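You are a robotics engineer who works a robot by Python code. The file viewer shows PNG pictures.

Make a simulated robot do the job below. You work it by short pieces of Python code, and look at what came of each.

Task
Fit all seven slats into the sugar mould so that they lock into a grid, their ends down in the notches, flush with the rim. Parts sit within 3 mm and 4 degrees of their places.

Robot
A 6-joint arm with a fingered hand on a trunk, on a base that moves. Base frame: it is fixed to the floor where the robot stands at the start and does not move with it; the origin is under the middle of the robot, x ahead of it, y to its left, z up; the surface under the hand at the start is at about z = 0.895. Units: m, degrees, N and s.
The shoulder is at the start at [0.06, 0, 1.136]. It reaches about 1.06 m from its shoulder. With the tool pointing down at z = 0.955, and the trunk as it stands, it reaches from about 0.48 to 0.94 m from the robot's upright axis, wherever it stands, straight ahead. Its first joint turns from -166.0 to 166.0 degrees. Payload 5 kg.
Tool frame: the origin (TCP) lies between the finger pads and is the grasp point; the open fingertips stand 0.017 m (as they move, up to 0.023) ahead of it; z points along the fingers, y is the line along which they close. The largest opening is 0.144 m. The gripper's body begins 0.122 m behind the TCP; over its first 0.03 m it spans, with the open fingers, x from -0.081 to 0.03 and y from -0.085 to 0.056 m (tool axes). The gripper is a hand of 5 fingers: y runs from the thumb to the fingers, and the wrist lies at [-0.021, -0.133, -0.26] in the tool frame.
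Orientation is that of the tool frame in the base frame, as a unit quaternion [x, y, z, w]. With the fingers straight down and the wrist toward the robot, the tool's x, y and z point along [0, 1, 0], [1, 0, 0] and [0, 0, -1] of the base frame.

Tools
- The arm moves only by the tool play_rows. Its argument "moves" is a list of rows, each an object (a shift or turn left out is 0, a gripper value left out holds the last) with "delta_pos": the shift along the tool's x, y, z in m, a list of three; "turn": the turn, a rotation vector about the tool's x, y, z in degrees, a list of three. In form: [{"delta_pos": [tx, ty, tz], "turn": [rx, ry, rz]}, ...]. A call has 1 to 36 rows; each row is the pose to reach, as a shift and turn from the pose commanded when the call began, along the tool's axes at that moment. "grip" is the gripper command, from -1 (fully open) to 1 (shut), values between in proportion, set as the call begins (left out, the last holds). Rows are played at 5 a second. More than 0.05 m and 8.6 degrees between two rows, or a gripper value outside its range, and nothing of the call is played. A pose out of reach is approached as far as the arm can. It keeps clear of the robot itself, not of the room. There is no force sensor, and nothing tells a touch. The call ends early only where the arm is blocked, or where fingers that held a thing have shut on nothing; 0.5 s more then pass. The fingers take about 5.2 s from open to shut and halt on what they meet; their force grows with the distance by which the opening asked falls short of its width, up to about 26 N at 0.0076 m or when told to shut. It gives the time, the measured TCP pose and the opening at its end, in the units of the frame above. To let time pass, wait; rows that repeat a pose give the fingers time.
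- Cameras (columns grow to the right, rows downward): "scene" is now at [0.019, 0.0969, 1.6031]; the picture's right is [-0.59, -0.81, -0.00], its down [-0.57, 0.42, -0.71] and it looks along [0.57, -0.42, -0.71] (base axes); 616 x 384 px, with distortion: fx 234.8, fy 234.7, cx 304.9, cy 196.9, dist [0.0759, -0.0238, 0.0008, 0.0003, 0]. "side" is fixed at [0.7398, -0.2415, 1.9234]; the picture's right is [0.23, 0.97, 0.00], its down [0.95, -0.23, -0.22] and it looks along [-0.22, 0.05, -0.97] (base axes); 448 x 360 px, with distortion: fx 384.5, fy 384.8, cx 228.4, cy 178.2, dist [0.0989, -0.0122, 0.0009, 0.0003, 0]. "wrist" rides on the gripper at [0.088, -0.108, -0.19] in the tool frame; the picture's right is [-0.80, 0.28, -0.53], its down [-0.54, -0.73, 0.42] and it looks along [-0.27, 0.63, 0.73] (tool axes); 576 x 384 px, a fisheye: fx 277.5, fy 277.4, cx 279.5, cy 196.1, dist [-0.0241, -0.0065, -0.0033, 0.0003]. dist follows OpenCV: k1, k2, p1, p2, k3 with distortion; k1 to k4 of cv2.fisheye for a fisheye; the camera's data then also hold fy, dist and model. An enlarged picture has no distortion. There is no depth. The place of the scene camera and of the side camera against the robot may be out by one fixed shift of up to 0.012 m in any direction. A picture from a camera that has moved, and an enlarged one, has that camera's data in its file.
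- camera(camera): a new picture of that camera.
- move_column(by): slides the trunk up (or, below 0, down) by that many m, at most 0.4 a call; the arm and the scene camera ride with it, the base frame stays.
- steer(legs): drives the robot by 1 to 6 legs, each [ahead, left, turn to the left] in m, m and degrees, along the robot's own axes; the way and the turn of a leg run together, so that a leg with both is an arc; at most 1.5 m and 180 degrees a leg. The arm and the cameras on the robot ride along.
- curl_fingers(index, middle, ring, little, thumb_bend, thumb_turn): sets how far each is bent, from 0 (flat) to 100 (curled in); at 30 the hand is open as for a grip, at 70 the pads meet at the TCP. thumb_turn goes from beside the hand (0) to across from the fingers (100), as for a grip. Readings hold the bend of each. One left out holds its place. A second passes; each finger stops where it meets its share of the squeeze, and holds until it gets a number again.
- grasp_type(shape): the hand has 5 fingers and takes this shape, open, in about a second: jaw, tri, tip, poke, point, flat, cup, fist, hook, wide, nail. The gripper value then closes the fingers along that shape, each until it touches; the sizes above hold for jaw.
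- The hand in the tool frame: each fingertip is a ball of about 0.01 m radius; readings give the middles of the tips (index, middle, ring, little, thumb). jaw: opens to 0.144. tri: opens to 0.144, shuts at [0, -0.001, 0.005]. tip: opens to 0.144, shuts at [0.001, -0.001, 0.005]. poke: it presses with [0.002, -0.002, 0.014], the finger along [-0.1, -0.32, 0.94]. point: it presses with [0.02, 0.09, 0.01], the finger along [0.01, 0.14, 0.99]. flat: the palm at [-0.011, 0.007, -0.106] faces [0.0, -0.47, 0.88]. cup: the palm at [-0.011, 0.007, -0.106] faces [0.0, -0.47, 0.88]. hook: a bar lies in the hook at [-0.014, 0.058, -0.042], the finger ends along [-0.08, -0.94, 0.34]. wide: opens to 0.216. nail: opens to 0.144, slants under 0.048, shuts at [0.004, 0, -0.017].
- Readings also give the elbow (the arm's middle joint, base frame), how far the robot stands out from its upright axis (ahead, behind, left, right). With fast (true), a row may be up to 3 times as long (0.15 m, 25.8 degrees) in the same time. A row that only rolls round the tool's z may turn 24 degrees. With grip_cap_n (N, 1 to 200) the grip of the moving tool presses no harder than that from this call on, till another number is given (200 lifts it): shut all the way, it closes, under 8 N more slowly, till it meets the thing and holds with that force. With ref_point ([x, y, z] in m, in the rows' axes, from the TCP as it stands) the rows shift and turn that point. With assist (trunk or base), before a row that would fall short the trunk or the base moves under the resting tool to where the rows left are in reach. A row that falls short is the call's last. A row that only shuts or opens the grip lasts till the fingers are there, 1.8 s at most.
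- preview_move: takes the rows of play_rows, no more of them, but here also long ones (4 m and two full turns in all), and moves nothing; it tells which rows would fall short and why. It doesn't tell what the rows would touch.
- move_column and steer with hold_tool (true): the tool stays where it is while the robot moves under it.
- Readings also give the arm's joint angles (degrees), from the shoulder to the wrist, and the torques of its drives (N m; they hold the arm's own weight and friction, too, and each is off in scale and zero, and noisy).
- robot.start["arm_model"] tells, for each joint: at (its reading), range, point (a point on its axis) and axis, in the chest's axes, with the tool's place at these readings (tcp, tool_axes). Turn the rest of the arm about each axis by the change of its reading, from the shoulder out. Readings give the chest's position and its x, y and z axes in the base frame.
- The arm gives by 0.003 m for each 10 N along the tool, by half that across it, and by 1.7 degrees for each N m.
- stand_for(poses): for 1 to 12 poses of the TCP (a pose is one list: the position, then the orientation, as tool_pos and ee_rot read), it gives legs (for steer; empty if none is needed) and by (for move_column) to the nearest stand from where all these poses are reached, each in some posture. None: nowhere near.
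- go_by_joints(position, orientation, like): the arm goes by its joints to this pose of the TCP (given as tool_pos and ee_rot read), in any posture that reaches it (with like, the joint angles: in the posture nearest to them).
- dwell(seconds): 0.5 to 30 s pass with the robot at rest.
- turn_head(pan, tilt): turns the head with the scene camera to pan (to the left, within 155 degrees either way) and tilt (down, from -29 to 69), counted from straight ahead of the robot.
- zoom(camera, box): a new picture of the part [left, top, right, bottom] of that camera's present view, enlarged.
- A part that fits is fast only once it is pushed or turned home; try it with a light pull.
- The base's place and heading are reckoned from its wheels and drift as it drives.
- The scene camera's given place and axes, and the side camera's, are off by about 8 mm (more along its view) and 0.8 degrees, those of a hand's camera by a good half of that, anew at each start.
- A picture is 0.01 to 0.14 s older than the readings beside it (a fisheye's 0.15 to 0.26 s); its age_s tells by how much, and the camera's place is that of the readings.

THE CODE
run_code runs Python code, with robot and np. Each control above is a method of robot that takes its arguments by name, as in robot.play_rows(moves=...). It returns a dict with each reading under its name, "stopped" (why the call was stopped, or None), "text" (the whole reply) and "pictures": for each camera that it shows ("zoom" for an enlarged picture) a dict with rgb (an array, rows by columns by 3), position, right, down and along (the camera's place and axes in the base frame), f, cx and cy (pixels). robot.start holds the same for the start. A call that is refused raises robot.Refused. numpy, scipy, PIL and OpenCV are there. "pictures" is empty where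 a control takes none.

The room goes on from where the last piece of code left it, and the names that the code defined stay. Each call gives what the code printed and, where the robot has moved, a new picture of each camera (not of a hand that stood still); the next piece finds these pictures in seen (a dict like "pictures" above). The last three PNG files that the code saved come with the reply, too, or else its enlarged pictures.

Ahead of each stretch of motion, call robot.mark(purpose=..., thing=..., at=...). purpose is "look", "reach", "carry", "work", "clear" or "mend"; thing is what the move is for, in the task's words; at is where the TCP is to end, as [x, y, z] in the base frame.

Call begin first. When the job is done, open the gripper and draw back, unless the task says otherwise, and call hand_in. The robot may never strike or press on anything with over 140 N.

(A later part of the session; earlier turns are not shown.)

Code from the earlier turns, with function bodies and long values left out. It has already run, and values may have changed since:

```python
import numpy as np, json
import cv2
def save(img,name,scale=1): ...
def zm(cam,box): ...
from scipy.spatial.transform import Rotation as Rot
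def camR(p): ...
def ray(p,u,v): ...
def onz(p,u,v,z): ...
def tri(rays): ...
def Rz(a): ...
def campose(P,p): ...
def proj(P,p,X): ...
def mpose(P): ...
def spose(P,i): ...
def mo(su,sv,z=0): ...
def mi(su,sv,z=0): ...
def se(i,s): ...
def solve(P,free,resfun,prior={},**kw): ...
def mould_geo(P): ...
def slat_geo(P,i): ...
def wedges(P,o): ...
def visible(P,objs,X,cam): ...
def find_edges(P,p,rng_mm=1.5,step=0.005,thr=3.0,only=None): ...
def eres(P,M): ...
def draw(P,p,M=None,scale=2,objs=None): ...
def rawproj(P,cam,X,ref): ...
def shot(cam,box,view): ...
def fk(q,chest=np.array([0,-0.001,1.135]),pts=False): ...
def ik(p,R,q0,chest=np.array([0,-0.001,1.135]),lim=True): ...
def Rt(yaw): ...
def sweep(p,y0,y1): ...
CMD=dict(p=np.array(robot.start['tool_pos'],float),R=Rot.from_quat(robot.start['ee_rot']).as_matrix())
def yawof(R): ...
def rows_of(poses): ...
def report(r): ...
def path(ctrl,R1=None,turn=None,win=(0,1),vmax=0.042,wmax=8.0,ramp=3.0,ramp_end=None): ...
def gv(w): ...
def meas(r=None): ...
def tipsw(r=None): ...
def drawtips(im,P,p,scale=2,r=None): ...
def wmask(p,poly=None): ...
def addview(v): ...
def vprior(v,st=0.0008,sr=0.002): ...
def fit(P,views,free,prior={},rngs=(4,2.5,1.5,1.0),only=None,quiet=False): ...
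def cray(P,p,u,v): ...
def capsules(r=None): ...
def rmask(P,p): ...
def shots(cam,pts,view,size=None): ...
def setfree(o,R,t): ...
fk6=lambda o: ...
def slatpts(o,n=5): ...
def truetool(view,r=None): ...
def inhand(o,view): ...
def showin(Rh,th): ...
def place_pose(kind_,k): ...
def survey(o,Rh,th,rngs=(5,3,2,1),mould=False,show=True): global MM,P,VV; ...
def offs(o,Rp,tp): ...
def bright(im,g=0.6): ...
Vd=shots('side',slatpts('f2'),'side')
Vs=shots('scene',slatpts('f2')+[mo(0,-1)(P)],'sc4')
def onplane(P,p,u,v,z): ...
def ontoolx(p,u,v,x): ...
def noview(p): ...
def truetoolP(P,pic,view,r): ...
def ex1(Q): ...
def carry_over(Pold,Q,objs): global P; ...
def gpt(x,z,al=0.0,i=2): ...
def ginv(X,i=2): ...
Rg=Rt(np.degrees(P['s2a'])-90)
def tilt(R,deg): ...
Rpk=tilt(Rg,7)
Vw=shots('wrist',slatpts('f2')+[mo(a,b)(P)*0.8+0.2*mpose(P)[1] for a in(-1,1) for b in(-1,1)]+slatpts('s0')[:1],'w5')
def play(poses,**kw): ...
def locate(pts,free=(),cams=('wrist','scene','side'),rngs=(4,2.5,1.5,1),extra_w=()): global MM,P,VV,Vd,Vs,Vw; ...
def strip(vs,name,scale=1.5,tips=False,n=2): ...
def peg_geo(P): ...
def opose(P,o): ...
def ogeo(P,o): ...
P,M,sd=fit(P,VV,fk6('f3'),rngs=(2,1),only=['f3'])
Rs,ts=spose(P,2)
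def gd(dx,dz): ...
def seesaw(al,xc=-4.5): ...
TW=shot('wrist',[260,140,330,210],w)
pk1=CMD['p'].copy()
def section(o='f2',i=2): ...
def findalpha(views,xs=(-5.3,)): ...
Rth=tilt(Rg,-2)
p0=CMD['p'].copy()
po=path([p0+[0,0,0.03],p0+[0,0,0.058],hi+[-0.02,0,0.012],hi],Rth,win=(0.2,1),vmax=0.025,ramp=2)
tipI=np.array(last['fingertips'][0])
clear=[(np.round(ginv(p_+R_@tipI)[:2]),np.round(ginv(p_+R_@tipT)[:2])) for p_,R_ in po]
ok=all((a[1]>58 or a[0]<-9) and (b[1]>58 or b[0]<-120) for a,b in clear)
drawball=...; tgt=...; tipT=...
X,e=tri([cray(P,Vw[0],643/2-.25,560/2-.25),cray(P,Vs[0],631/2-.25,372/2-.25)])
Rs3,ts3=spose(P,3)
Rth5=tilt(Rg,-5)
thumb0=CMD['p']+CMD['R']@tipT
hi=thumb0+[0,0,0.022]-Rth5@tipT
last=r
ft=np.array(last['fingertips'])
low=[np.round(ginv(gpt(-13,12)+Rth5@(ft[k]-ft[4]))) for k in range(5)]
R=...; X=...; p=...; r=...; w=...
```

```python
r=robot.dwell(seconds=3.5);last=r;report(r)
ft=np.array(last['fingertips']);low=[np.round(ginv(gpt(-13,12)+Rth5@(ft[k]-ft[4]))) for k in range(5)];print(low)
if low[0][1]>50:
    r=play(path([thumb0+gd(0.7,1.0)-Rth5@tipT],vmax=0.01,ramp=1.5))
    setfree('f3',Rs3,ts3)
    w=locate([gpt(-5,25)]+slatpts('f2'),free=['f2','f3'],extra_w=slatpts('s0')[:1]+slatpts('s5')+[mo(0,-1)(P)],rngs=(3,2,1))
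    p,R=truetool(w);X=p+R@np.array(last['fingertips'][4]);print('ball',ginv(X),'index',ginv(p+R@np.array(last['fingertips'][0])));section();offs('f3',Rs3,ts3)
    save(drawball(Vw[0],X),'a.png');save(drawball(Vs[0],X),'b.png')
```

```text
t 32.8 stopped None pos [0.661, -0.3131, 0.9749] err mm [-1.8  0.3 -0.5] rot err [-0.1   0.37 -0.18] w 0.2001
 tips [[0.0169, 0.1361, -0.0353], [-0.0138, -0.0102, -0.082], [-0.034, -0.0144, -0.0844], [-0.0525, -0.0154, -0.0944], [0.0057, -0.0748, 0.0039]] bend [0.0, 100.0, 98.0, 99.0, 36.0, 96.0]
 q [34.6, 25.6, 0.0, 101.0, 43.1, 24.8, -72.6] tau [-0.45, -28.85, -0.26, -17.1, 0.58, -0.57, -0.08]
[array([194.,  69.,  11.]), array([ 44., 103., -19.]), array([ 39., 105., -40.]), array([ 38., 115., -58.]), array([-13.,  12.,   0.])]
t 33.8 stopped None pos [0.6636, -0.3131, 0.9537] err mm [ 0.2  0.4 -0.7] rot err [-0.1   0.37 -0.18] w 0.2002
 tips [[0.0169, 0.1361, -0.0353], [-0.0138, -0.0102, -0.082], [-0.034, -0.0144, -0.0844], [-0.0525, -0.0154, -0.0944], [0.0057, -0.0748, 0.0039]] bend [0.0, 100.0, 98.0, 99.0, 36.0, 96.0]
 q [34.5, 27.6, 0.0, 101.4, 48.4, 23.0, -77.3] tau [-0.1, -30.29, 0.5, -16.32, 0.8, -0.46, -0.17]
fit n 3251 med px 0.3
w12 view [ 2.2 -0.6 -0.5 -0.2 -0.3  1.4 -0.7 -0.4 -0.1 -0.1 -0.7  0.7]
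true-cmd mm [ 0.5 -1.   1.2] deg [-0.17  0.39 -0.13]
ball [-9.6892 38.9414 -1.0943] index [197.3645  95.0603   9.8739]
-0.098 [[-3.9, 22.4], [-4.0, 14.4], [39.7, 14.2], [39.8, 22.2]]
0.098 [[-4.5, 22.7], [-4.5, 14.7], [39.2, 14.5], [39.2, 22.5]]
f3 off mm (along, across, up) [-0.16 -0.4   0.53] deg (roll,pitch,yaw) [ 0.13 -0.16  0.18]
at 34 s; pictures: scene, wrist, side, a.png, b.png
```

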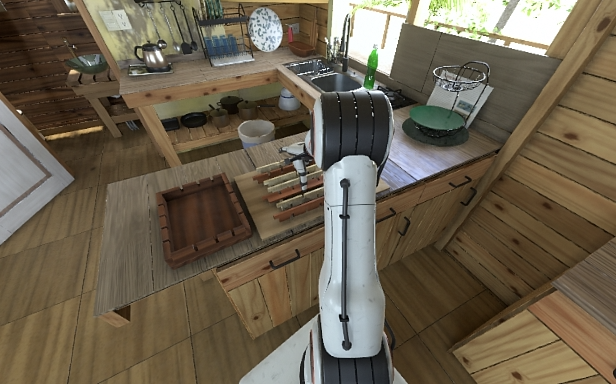

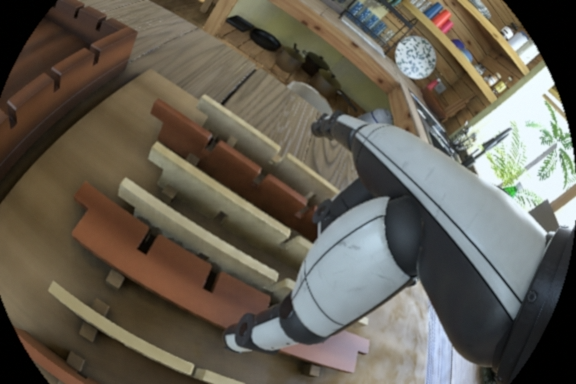

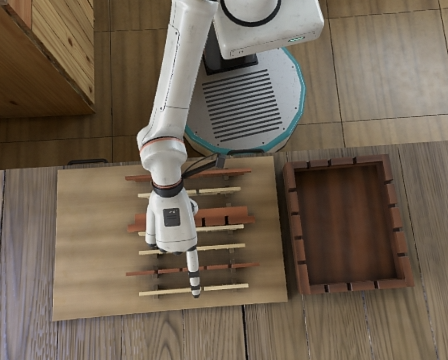

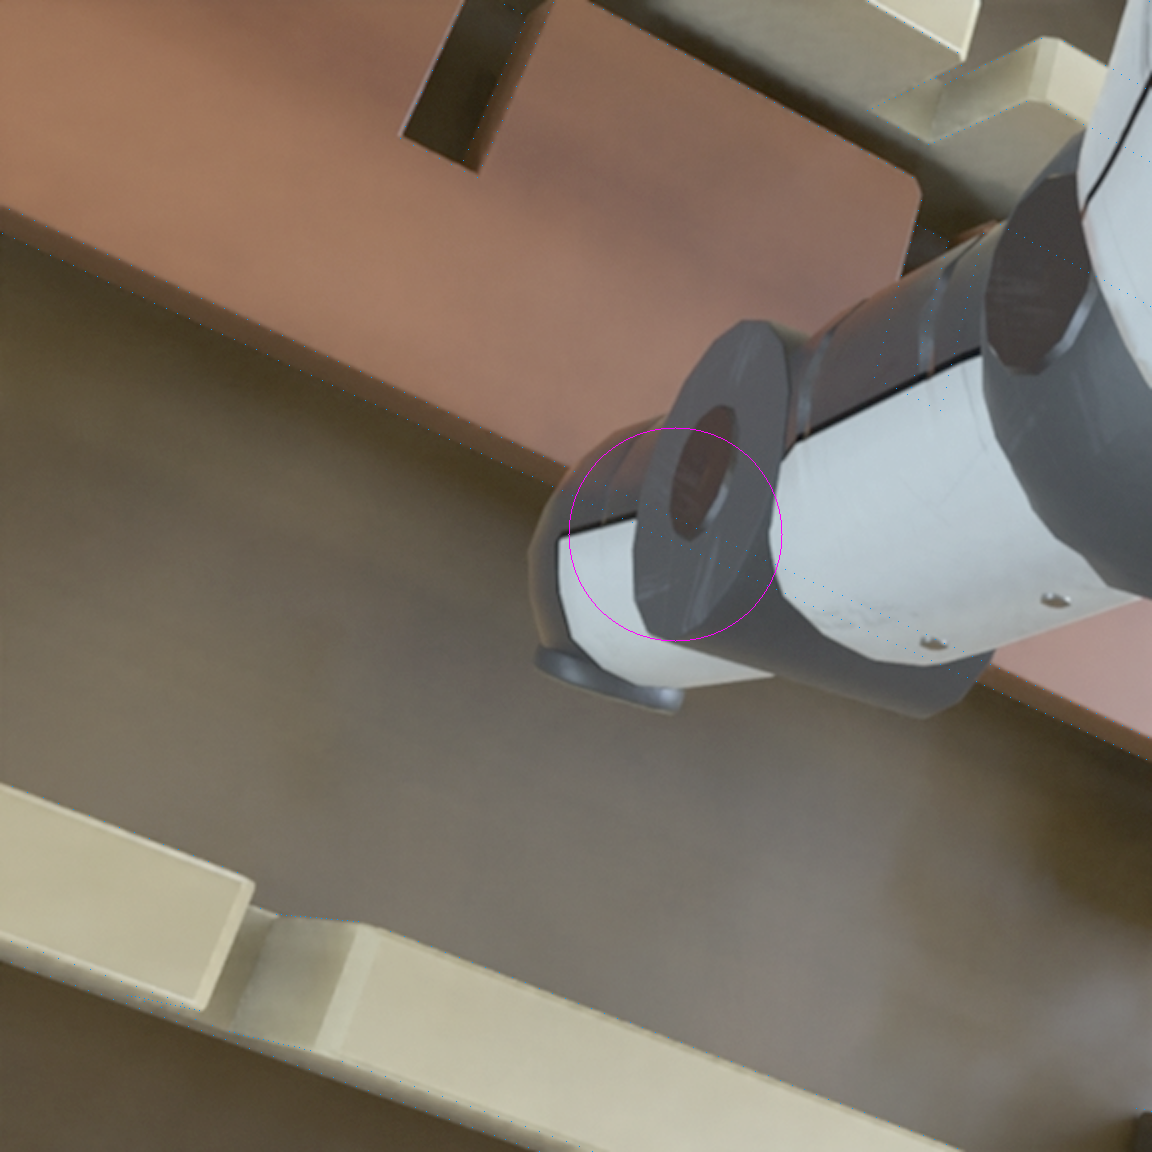

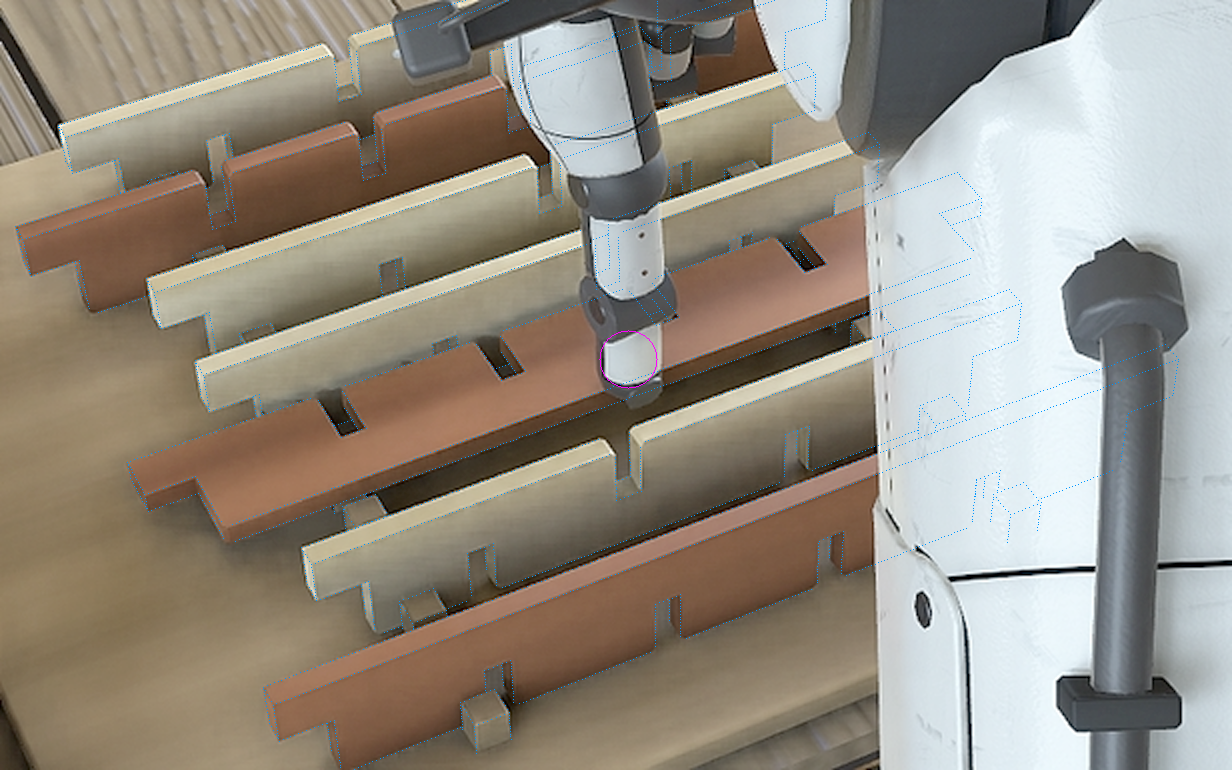

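```python
pk2=CMD['p'].copy()
r=play([(pk2+gd(*d),CMD['R']) for d in((-0.7,-3),(-1.1,-6),(-1.6,-9),(-2.3,-12),(-2.9,-14.5),(-3.3,-17))])
def look_seesaw():
    global w
    findalpha(shots('scene',slatpts('f2')[:1],None)+shots('side',slatpts('f2')[:2],None))
    w=locate([gpt(-5,20)]+slatpts('f2'),free=['f2'],extra_w=slatpts('s0')[:1]+slatpts('s5')+[mo(0,-1)(P)],rngs=(3,2,1))
    p,R=truetool(w);X=p+R@np.array(last['fingertips'][4]);print('ball',ginv(X));offs('f2',*spose(P,2));section()
    save(drawball(Vw[0],X,1.5),'a.png');save(drawball(Vs[0],X),'b.png')
look_seesaw()
```

```text
t 35.3 stopped None pos [0.6601, -0.3127, 0.9375] err mm [-0.1  0.3  0.1] rot err [-0.02  0.45 -0.02] w 0.2002
 tips [[0.0169, 0.1361, -0.0353], [-0.0138, -0.0102, -0.082], [-0.034, -0.0144, -0.0844], [-0.0525, -0.0154, -0.0944], [0.0057, -0.0748, 0.0039]] bend [0.0, 100.0, 98.0, 99.0, 37.0, 96.0]
 q [34.6, 28.7, 0.0, 102.4, 53.8, 21.8, -82.5] tau [-1.49, -30.58, -0.15, -16.17, 0.71, -0.25, -0.33]
alpha (np.float64(140.700401929183), 0)
fit n 3075 med px 0.27
w13 view [ 1.2 -1.4 -0.5  1.1 -1.7  1.4 -0.7 -0.4 -0.2  0.  -0.6  0.5]
true-cmd mm [ 0.6 -0.4  1.9] deg [-0.15  0.49 -0.05]
ball [-13.0545  22.7979  -0.5445]
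f2 off mm (along, across, up) [  0.11 -39.64 -25.6 ] deg (roll,pitch,yaw) [90.13  0.05  0.16]
-0.098 [[-3.8, 22.1], [-3.8, 14.1], [39.9, 14.0], [39.9, 22.0]]
0.098 [[-4.3, 22.3], [-4.3, 14.3], [39.4, 14.2], [39.4, 22.2]]
at 35 s; pictures: scene, wrist, side, a.png, b.png
```

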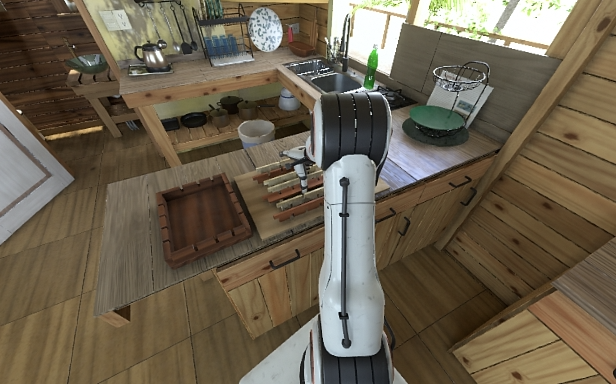

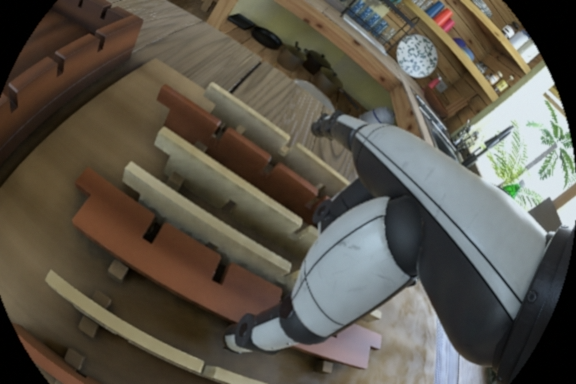

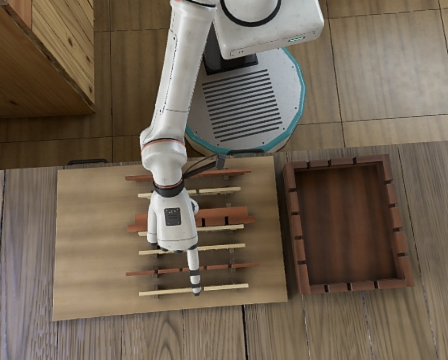

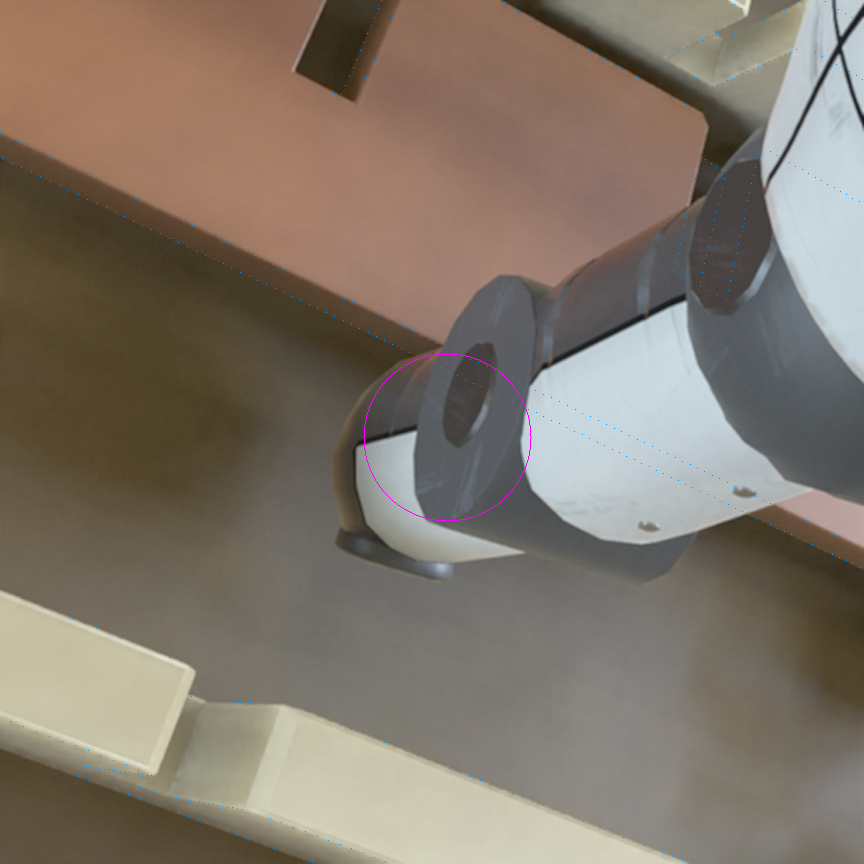

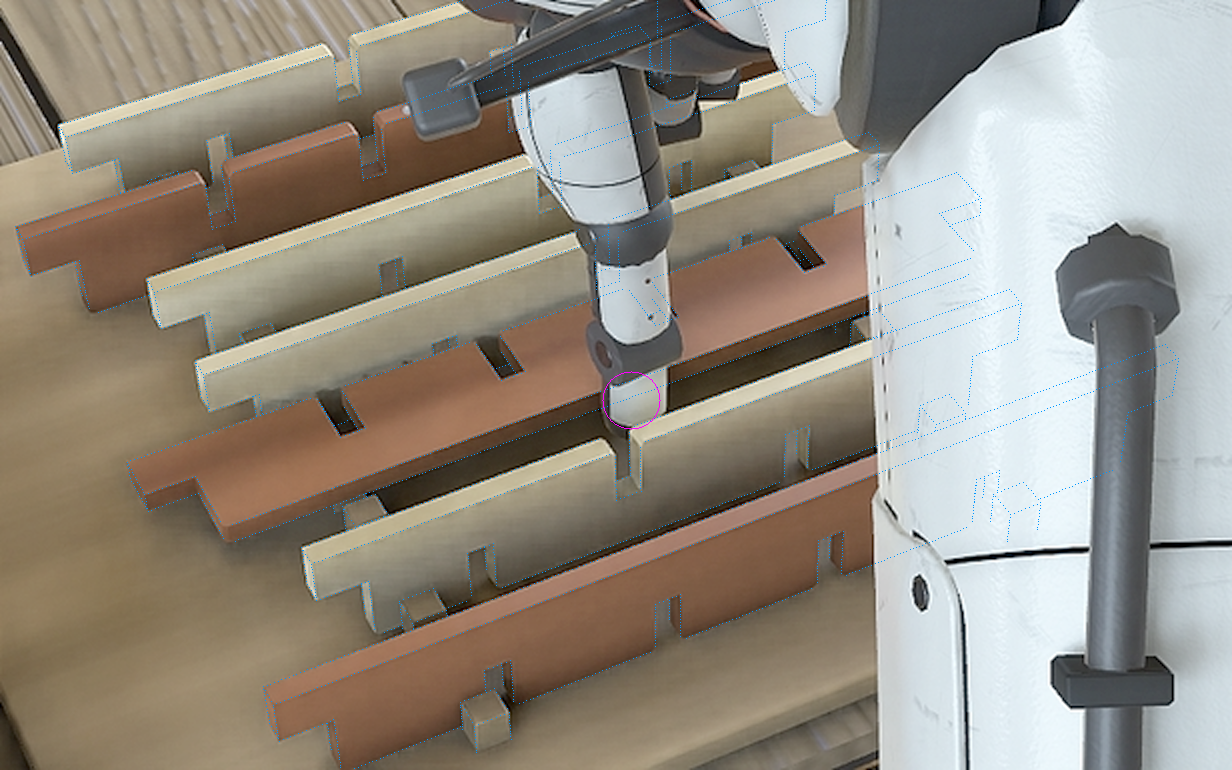

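```python
pk3=CMD['p'].copy()
r=play([(pk3+gd(*d),CMD['R']) for d in((0,5),(1.8,10),(4.8,11.5),(5.6,9.5),(5.3,7),(4.6,4.7),(3.9,2.7))])
look_seesaw()
```

```text
t 37.3 stopped None pos [0.6632, -0.3126, 0.9401] err mm [-0.8  1.  -0. ] rot err [ 0.15  0.59 -0.01] w 0.2023
 tips [[0.0169, 0.1361, -0.0353], [-0.0138, -0.0102, -0.082], [-0.034, -0.0144, -0.0844], [-0.0525, -0.0154, -0.0944], [0.0097, -0.077, 0.0034]] bend [0.0, 100.0, 98.0, 99.0, 34.0, 96.0]
 q [34.5, 29.0, 0.0, 101.4, 51.3, 22.3, -80.1] tau [-1.65, -28.93, -0.49, -15.91, 0.63, -0.25, -0.02]
alpha (np.float64(208.99150101874233), 27)
fit n 2944 med px 0.27
w14 view [ 3.1 -1.5  0.   2.5  0.2  2.  -0.7 -0.4 -0.4 -0.1 -0.7  0.7]
true-cmd mm [ 0.1 -1.1  2.2] deg [ 0.08  0.76 -0.01]
ball [-11.8069  26.5348   2.6117]
f2 off mm (along, across, up) [  0.33 -34.92 -11.62] deg (roll,pitch,yaw) [65.43  0.08 -0.02]
-0.098 [[-6.4, 17.7], [-3.1, 10.4], [36.6, 28.5], [33.3, 35.8]]
0.098 [[-6.5, 17.4], [-3.2, 10.1], [36.5, 28.3], [33.2, 35.6]]
at 37 s; pictures: scene, wrist, side, a.png, b.png
```

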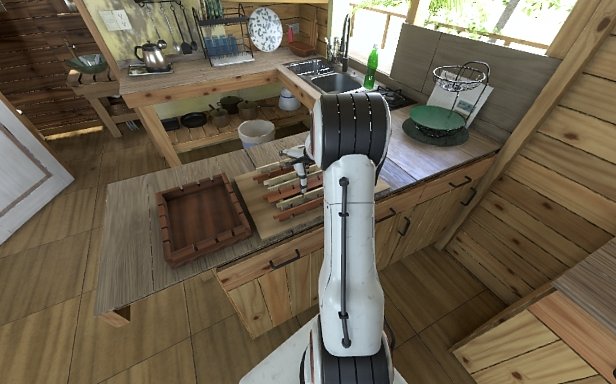

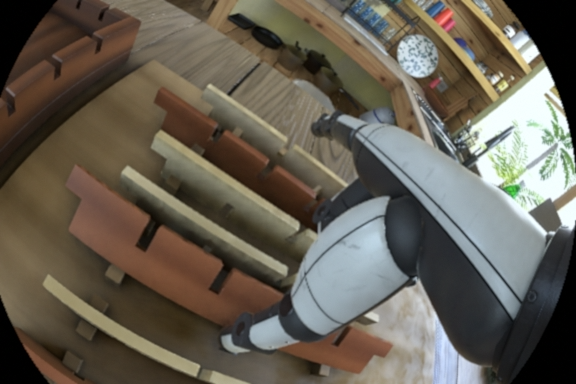

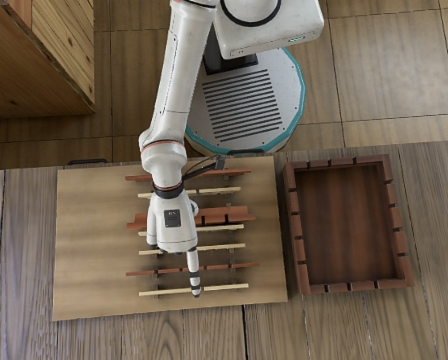

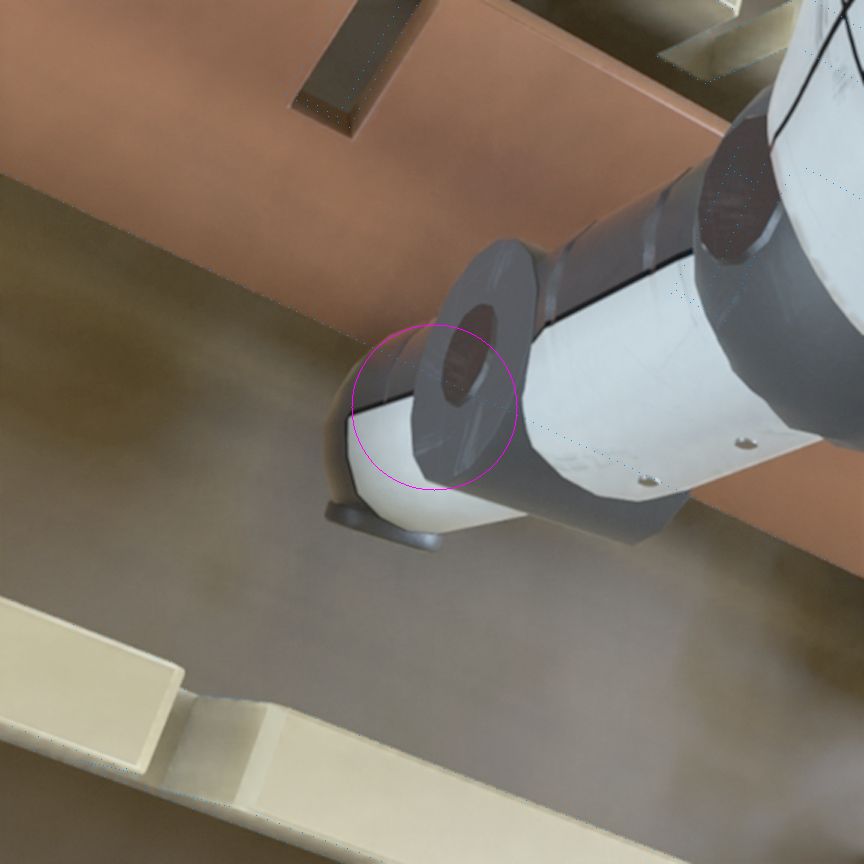

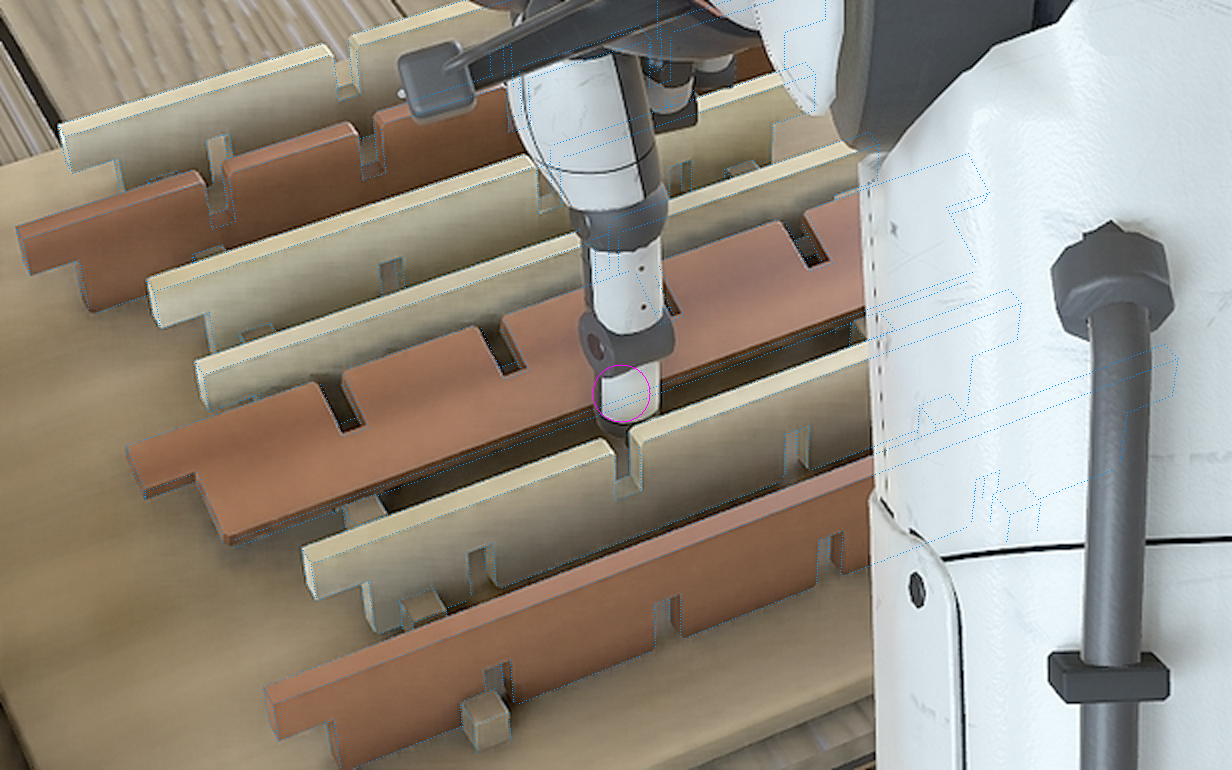

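```python
r=play([(pk3+gd(*d),CMD['R']) for d in((3.9,0.9),(3.9,-1),(3.9,-2.8),(3.9,-4.3))])
look_seesaw()
```

```text
t 38.7 stopped None pos [0.6636, -0.3126, 0.9335] err mm [-0.4  1.   0.4] rot err [-0.1   0.37 -0.18] w 0.2011
 tips [[0.0169, 0.1361, -0.0353], [-0.0138, -0.0102, -0.082], [-0.034, -0.0144, -0.0844], [-0.0525, -0.0154, -0.0944], [0.0066, -0.0762, 0.0035]] bend [0.0, 100.0, 98.0, 99.0, 36.0, 96.0]
 q [34.5, 29.5, 0.0, 101.9, 54.7, 21.5, -83.1] tau [-0.3, -29.37, 0.42, -16.55, 0.71, -0.19, -0.19]
alpha (np.float64(92.97653069442367), 12)
fit n 2641 med px 0.37
w15 view [ 2.2  0.8 -0.2  1.5 -0.5  1.1 -0.6 -0.3 -0.2 -0.  -0.4  0.2]
true-cmd mm [-1.3 -1.3  1.3] deg [-0.17  0.46 -0.2 ]
ball [-12.2415  18.134   -0.7142]
f2 off mm (along, across, up) [ -0.38 -40.05 -22.31] deg (roll,pitch,yaw) [78.86 -0.79 -1.51]
-0.098 [[-6.2, 17.4], [-4.6, 9.6], [38.2, 18.0], [36.6, 25.8]]
0.098 [[-0.9, 16.3], [0.6, 8.4], [43.5, 16.9], [41.9, 24.7]]
at 39 s; pictures: scene, wrist, side, a.png, b.png
```

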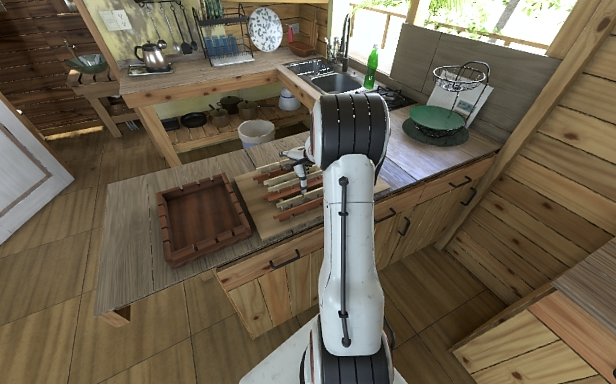

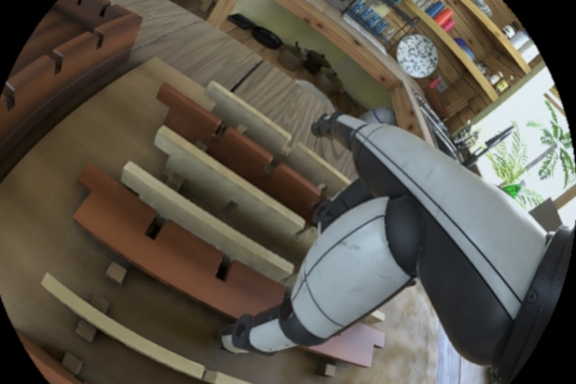

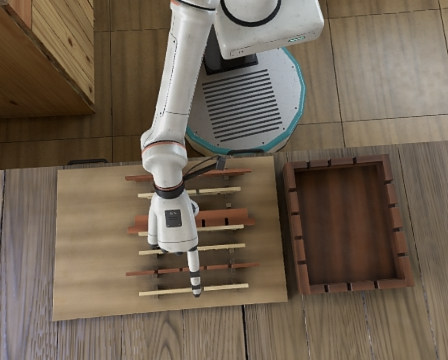

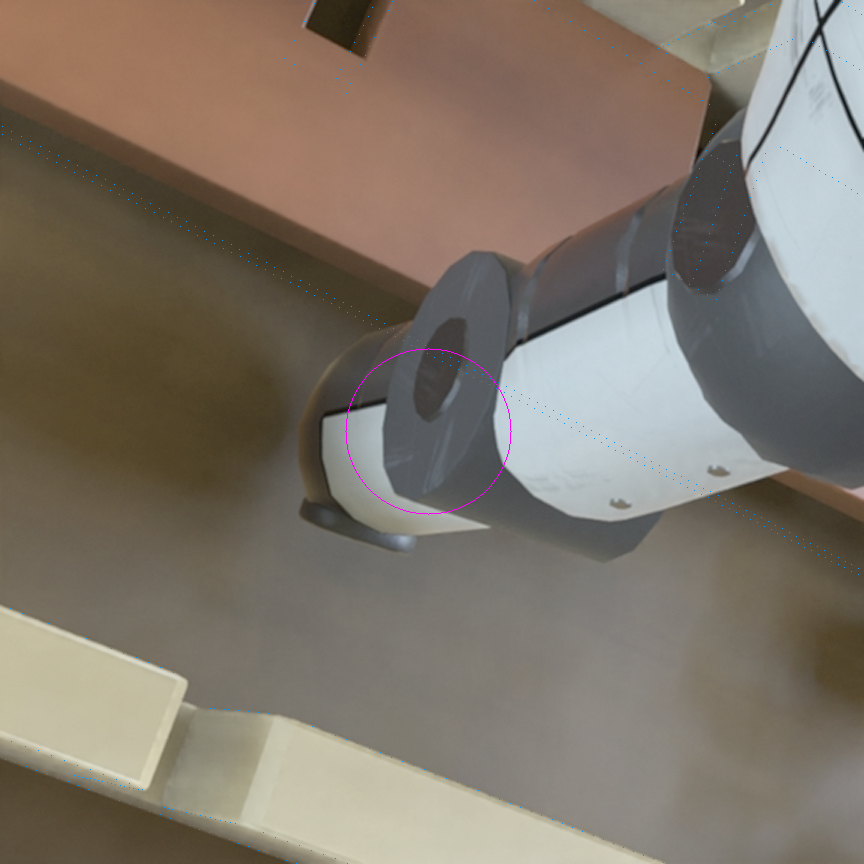

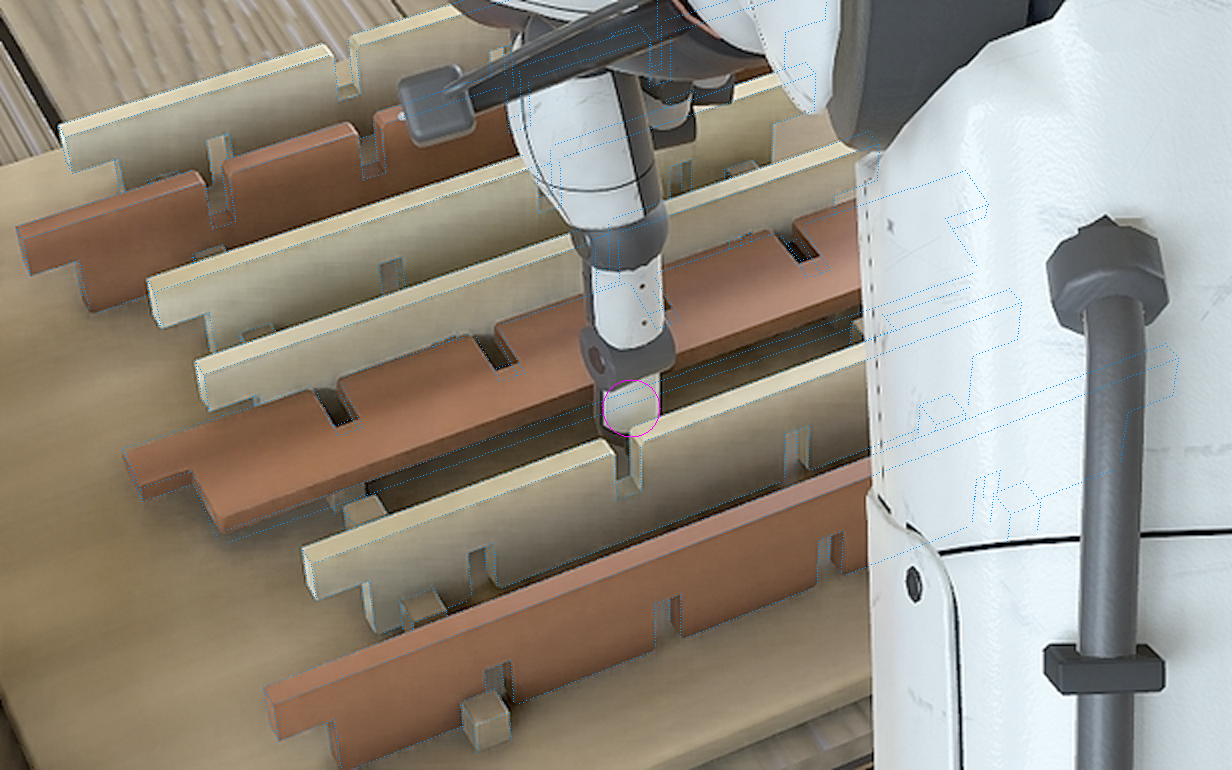

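```python
setfree('f2',Rs@Rot.from_rotvec([np.pi/2,0,0]).as_matrix(),gpt(43.5,18))
P,M,sd=fit(P,Vs+Vd,fk6('f2')+fk6('f3'),rngs=(3,2,1),only=['f2','f3']);section();offs('f2',*spose(P,2));offs('f3',*spose(P,3))
Q,M,sd=fit(P,Vw,fk6('f2'),rngs=(3,2,1),only=['f2']);print([round(1000*(Q[k]-P[k]),1) for k in fk6('f2')])
strip(Vw[1:],'a.png');strip(Vd[1:],'b.png',2)
```

```text
fit n 732 med px 0.16
-0.098 [[0.8, 22.9], [0.8, 14.9], [44.5, 15.0], [44.5, 23.0]]
0.098 [[0.4, 22.3], [0.4, 14.3], [44.1, 14.4], [44.1, 22.4]]
f2 off mm (along, across, up) [  0.01 -44.27 -25.01] deg (roll,pitch,yaw) [89.94  0.24 -0.05]
f3 off mm (along, across, up) [ 0.01 -0.46  0.49] deg (roll,pitch,yaw) [ 0.26 -0.04  0.06]
fit n 284 med px 0.3
[np.float64(0.3), np.float64(-0.1), np.float64(-0.6), np.float64(5.1), np.float64(4.6), np.float64(-7.6)]
at 39 s; pictures: a.png, b.png
```

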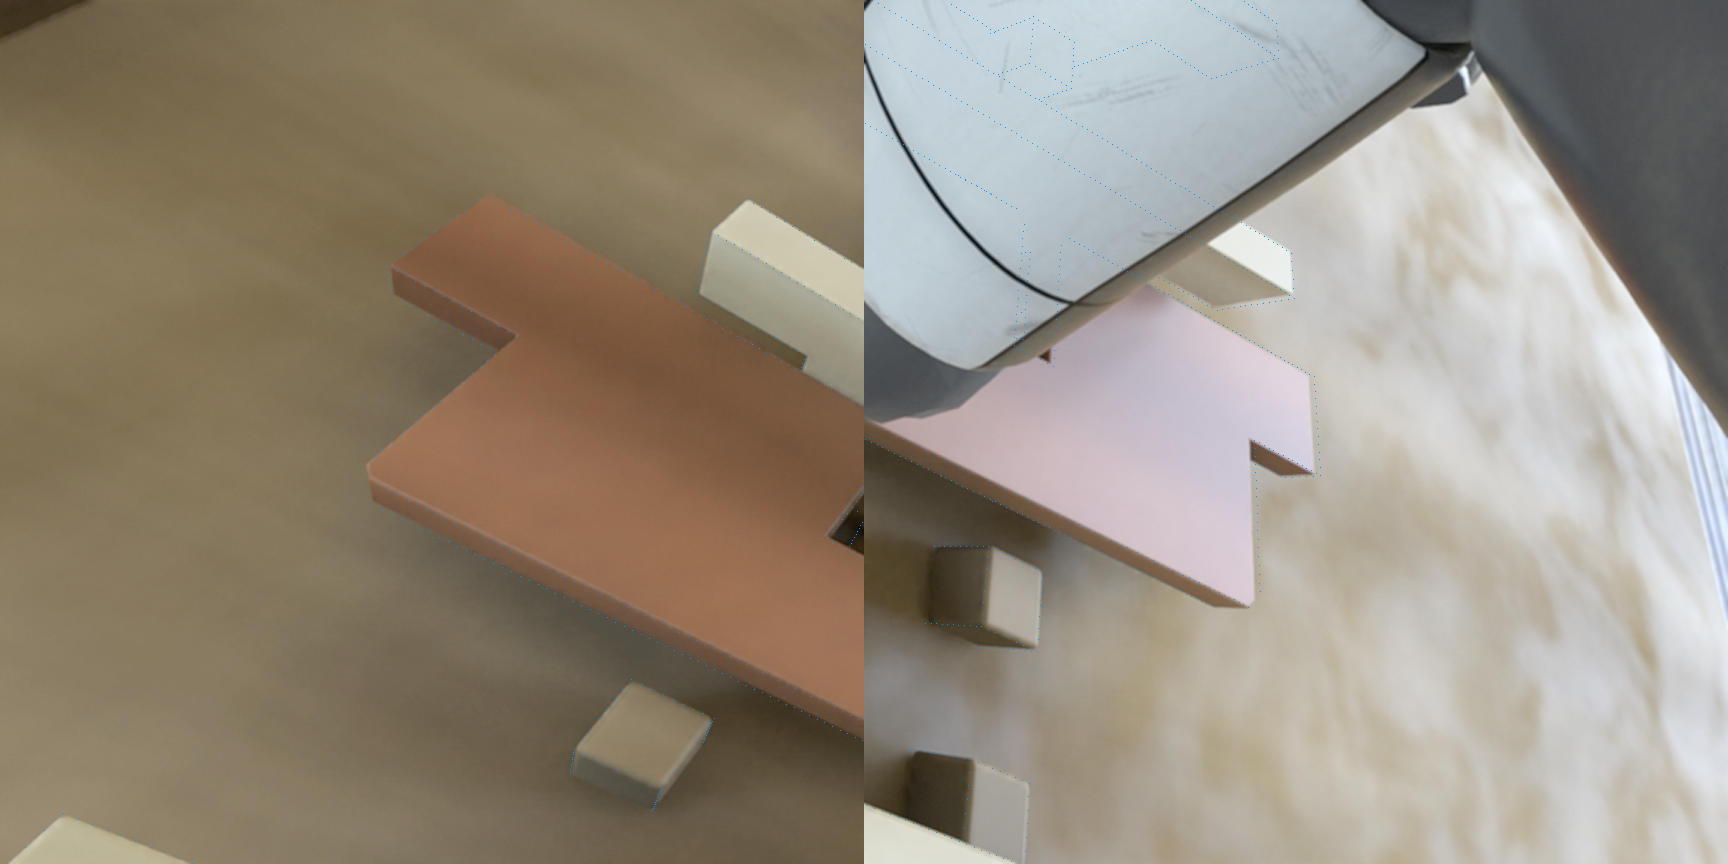

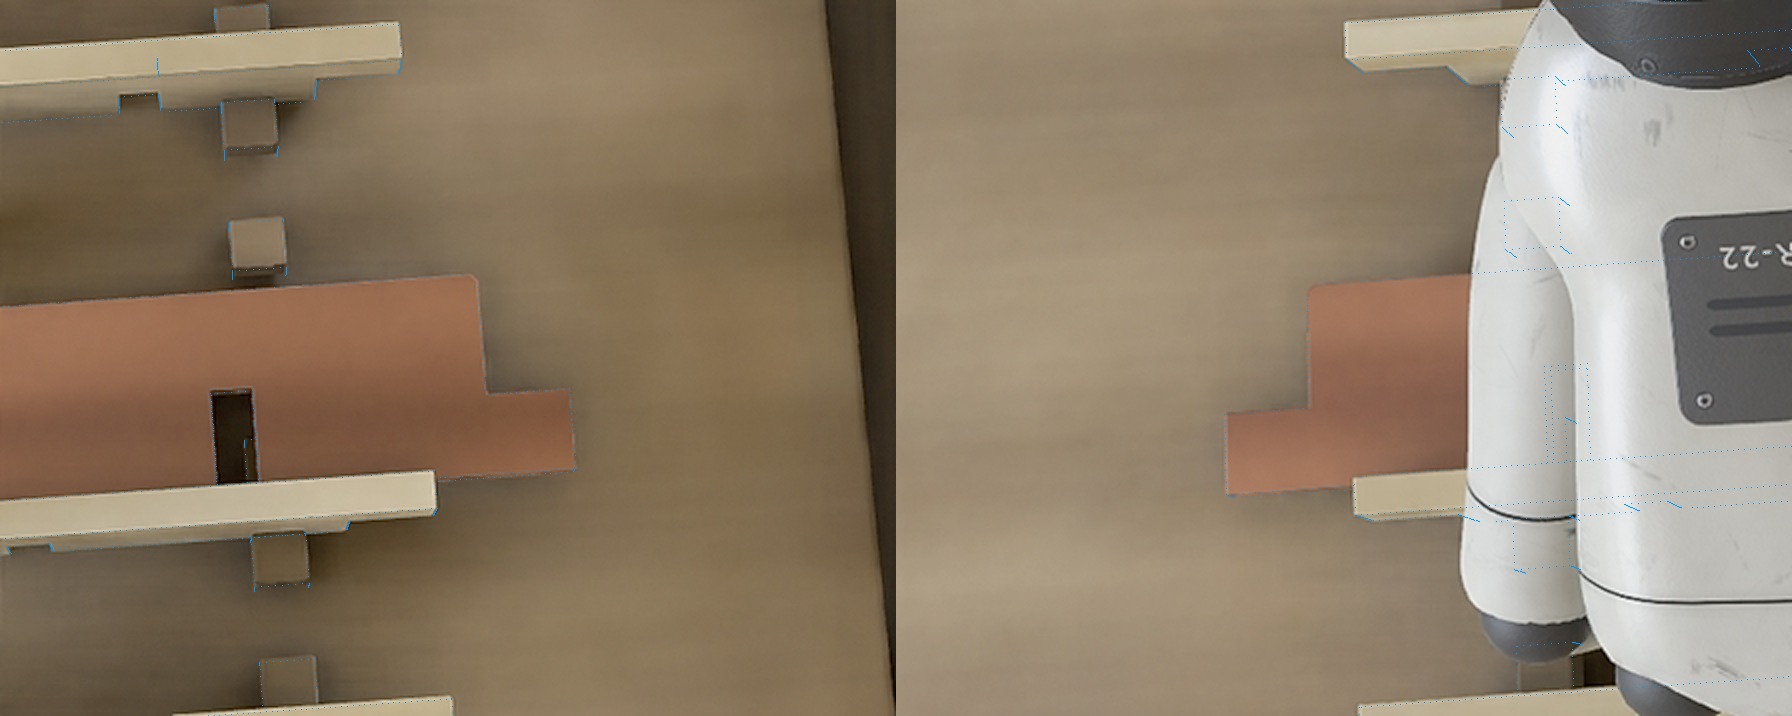

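```python
r=play(path([CMD['p']+gd(-4,50)],vmax=0.02,ramp=1.5))
r=robot.curl_fingers(index=28);last=r
tgt=pk1+gd(3.8+2.0,27-17.7)
po=path([tgt+gd(60,45),tgt+gd(0,45),tgt+gd(0,15),tgt],Rpk,win=(0,0.75),vmax=0.025,ramp=2,ramp_end=4)
clear=[(np.round(ginv(p_+R_@tipI)[:2]),np.round(ginv(p_+R_@tipT)[:2])) for p_,R_ in po]
ok=all((a[1]>58 or a[0]<10) and (b[1]>58 or b[0]<-120) for a,b in clear);print(clear,ok)
if ok:
    r=play(po)
    w=locate([gpt(0,25)]+slatpts('f2'),free=['f2'],extra_w=slatpts('s0')+[mo(0,-1)(P)],rngs=(3,2,1))
    p,R=truetool(w);print('ball',ginv(p+R@np.array(last['fingertips'][0])));section()
    TW3=shot('wrist',[260,140,330,210],w)
    save(bright(np.hstack([TW['rgb'],TW3['rgb']])),'a.png',1.5);strip(Vd,'c.png',3,n=1)
```

```text
t 40.0 stopped None pos [0.6616, -0.3136, 0.9837] err mm [ 1.5 -0.6  0.6] rot err [-0.13  0.21 -0.02] w 0.2008
 tips [[0.0169, 0.1361, -0.0353], [-0.0138, -0.0102, -0.082], [-0.034, -0.0144, -0.0844], [-0.0525, -0.0154, -0.0944], [0.0066, -0.0762, 0.0035]] bend [0.0, 100.0, 98.0, 99.0, 36.0, 96.0]
 q [34.6, 24.7, 0.0, 101.0, 41.4, 25.4, -71.1] tau [-0.29, -28.42, -0.3, -16.83, 0.72, -0.55, -0.06]
[(array([143.,  85.]), array([-20.,  67.])), (array([125.,  86.]), array([-38.,  70.])), (array([102.,  85.]), array([-62.,  76.])), (array([78., 84.]), array([-86.,  82.])), (array([54., 83.]), array([-110.,   87.])), (array([29., 80.]), array([-134.,   92.])), (array([ 5., 76.]), array([-158.,   92.])), (array([-6., 61.]), array([-169.,   76.])), (array([-6., 46.]), array([-169.,   61.])), (array([-6., 36.]), array([-169.,   52.])), (array([-6., 33.]), array([-169.,   49.]))] True
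t 43.8 stopped None pos [0.5052, -0.3014, 0.9514] err mm [ 0.1 -0.4  1. ] rot err [-0.02  0.08 -0.02] w 0.1467
 tips [[0.009, 0.0859, 0.003], [-0.0138, -0.0102, -0.082], [-0.034, -0.0144, -0.0844], [-0.0525, -0.0154, -0.0944], [0.0066, -0.0762, 0.0035]] bend [28.0, 100.0, 98.0, 99.0, 35.0, 96.0]
 q [41.7, 14.1, 0.0, 117.4, 27.6, 31.2, -68.9] tau [-0.4, -23.03, -0.37, -15.7, 0.64, -0.6, -0.21]
fit n 4100 med px 0.22
w16 view [ 3.3 -2.3 -1.3  0.8  0.7  1.2 -0.6 -0.4 -0.3 -0.  -0.6  0.4]
true-cmd mm [ 1.9 -1.7  4.3] deg [-0.03  0.16  0.02]
ball [ -7.3402  34.349  -12.7811]
-0.098 [[0.7, 22.5], [0.7, 14.5], [44.4, 14.5], [44.4, 22.5]]
0.098 [[0.4, 22.3], [0.4, 14.3], [44.1, 14.3], [44.1, 22.3]]
at 44 s; pictures: scene, wrist, side, a.png, c.png
```

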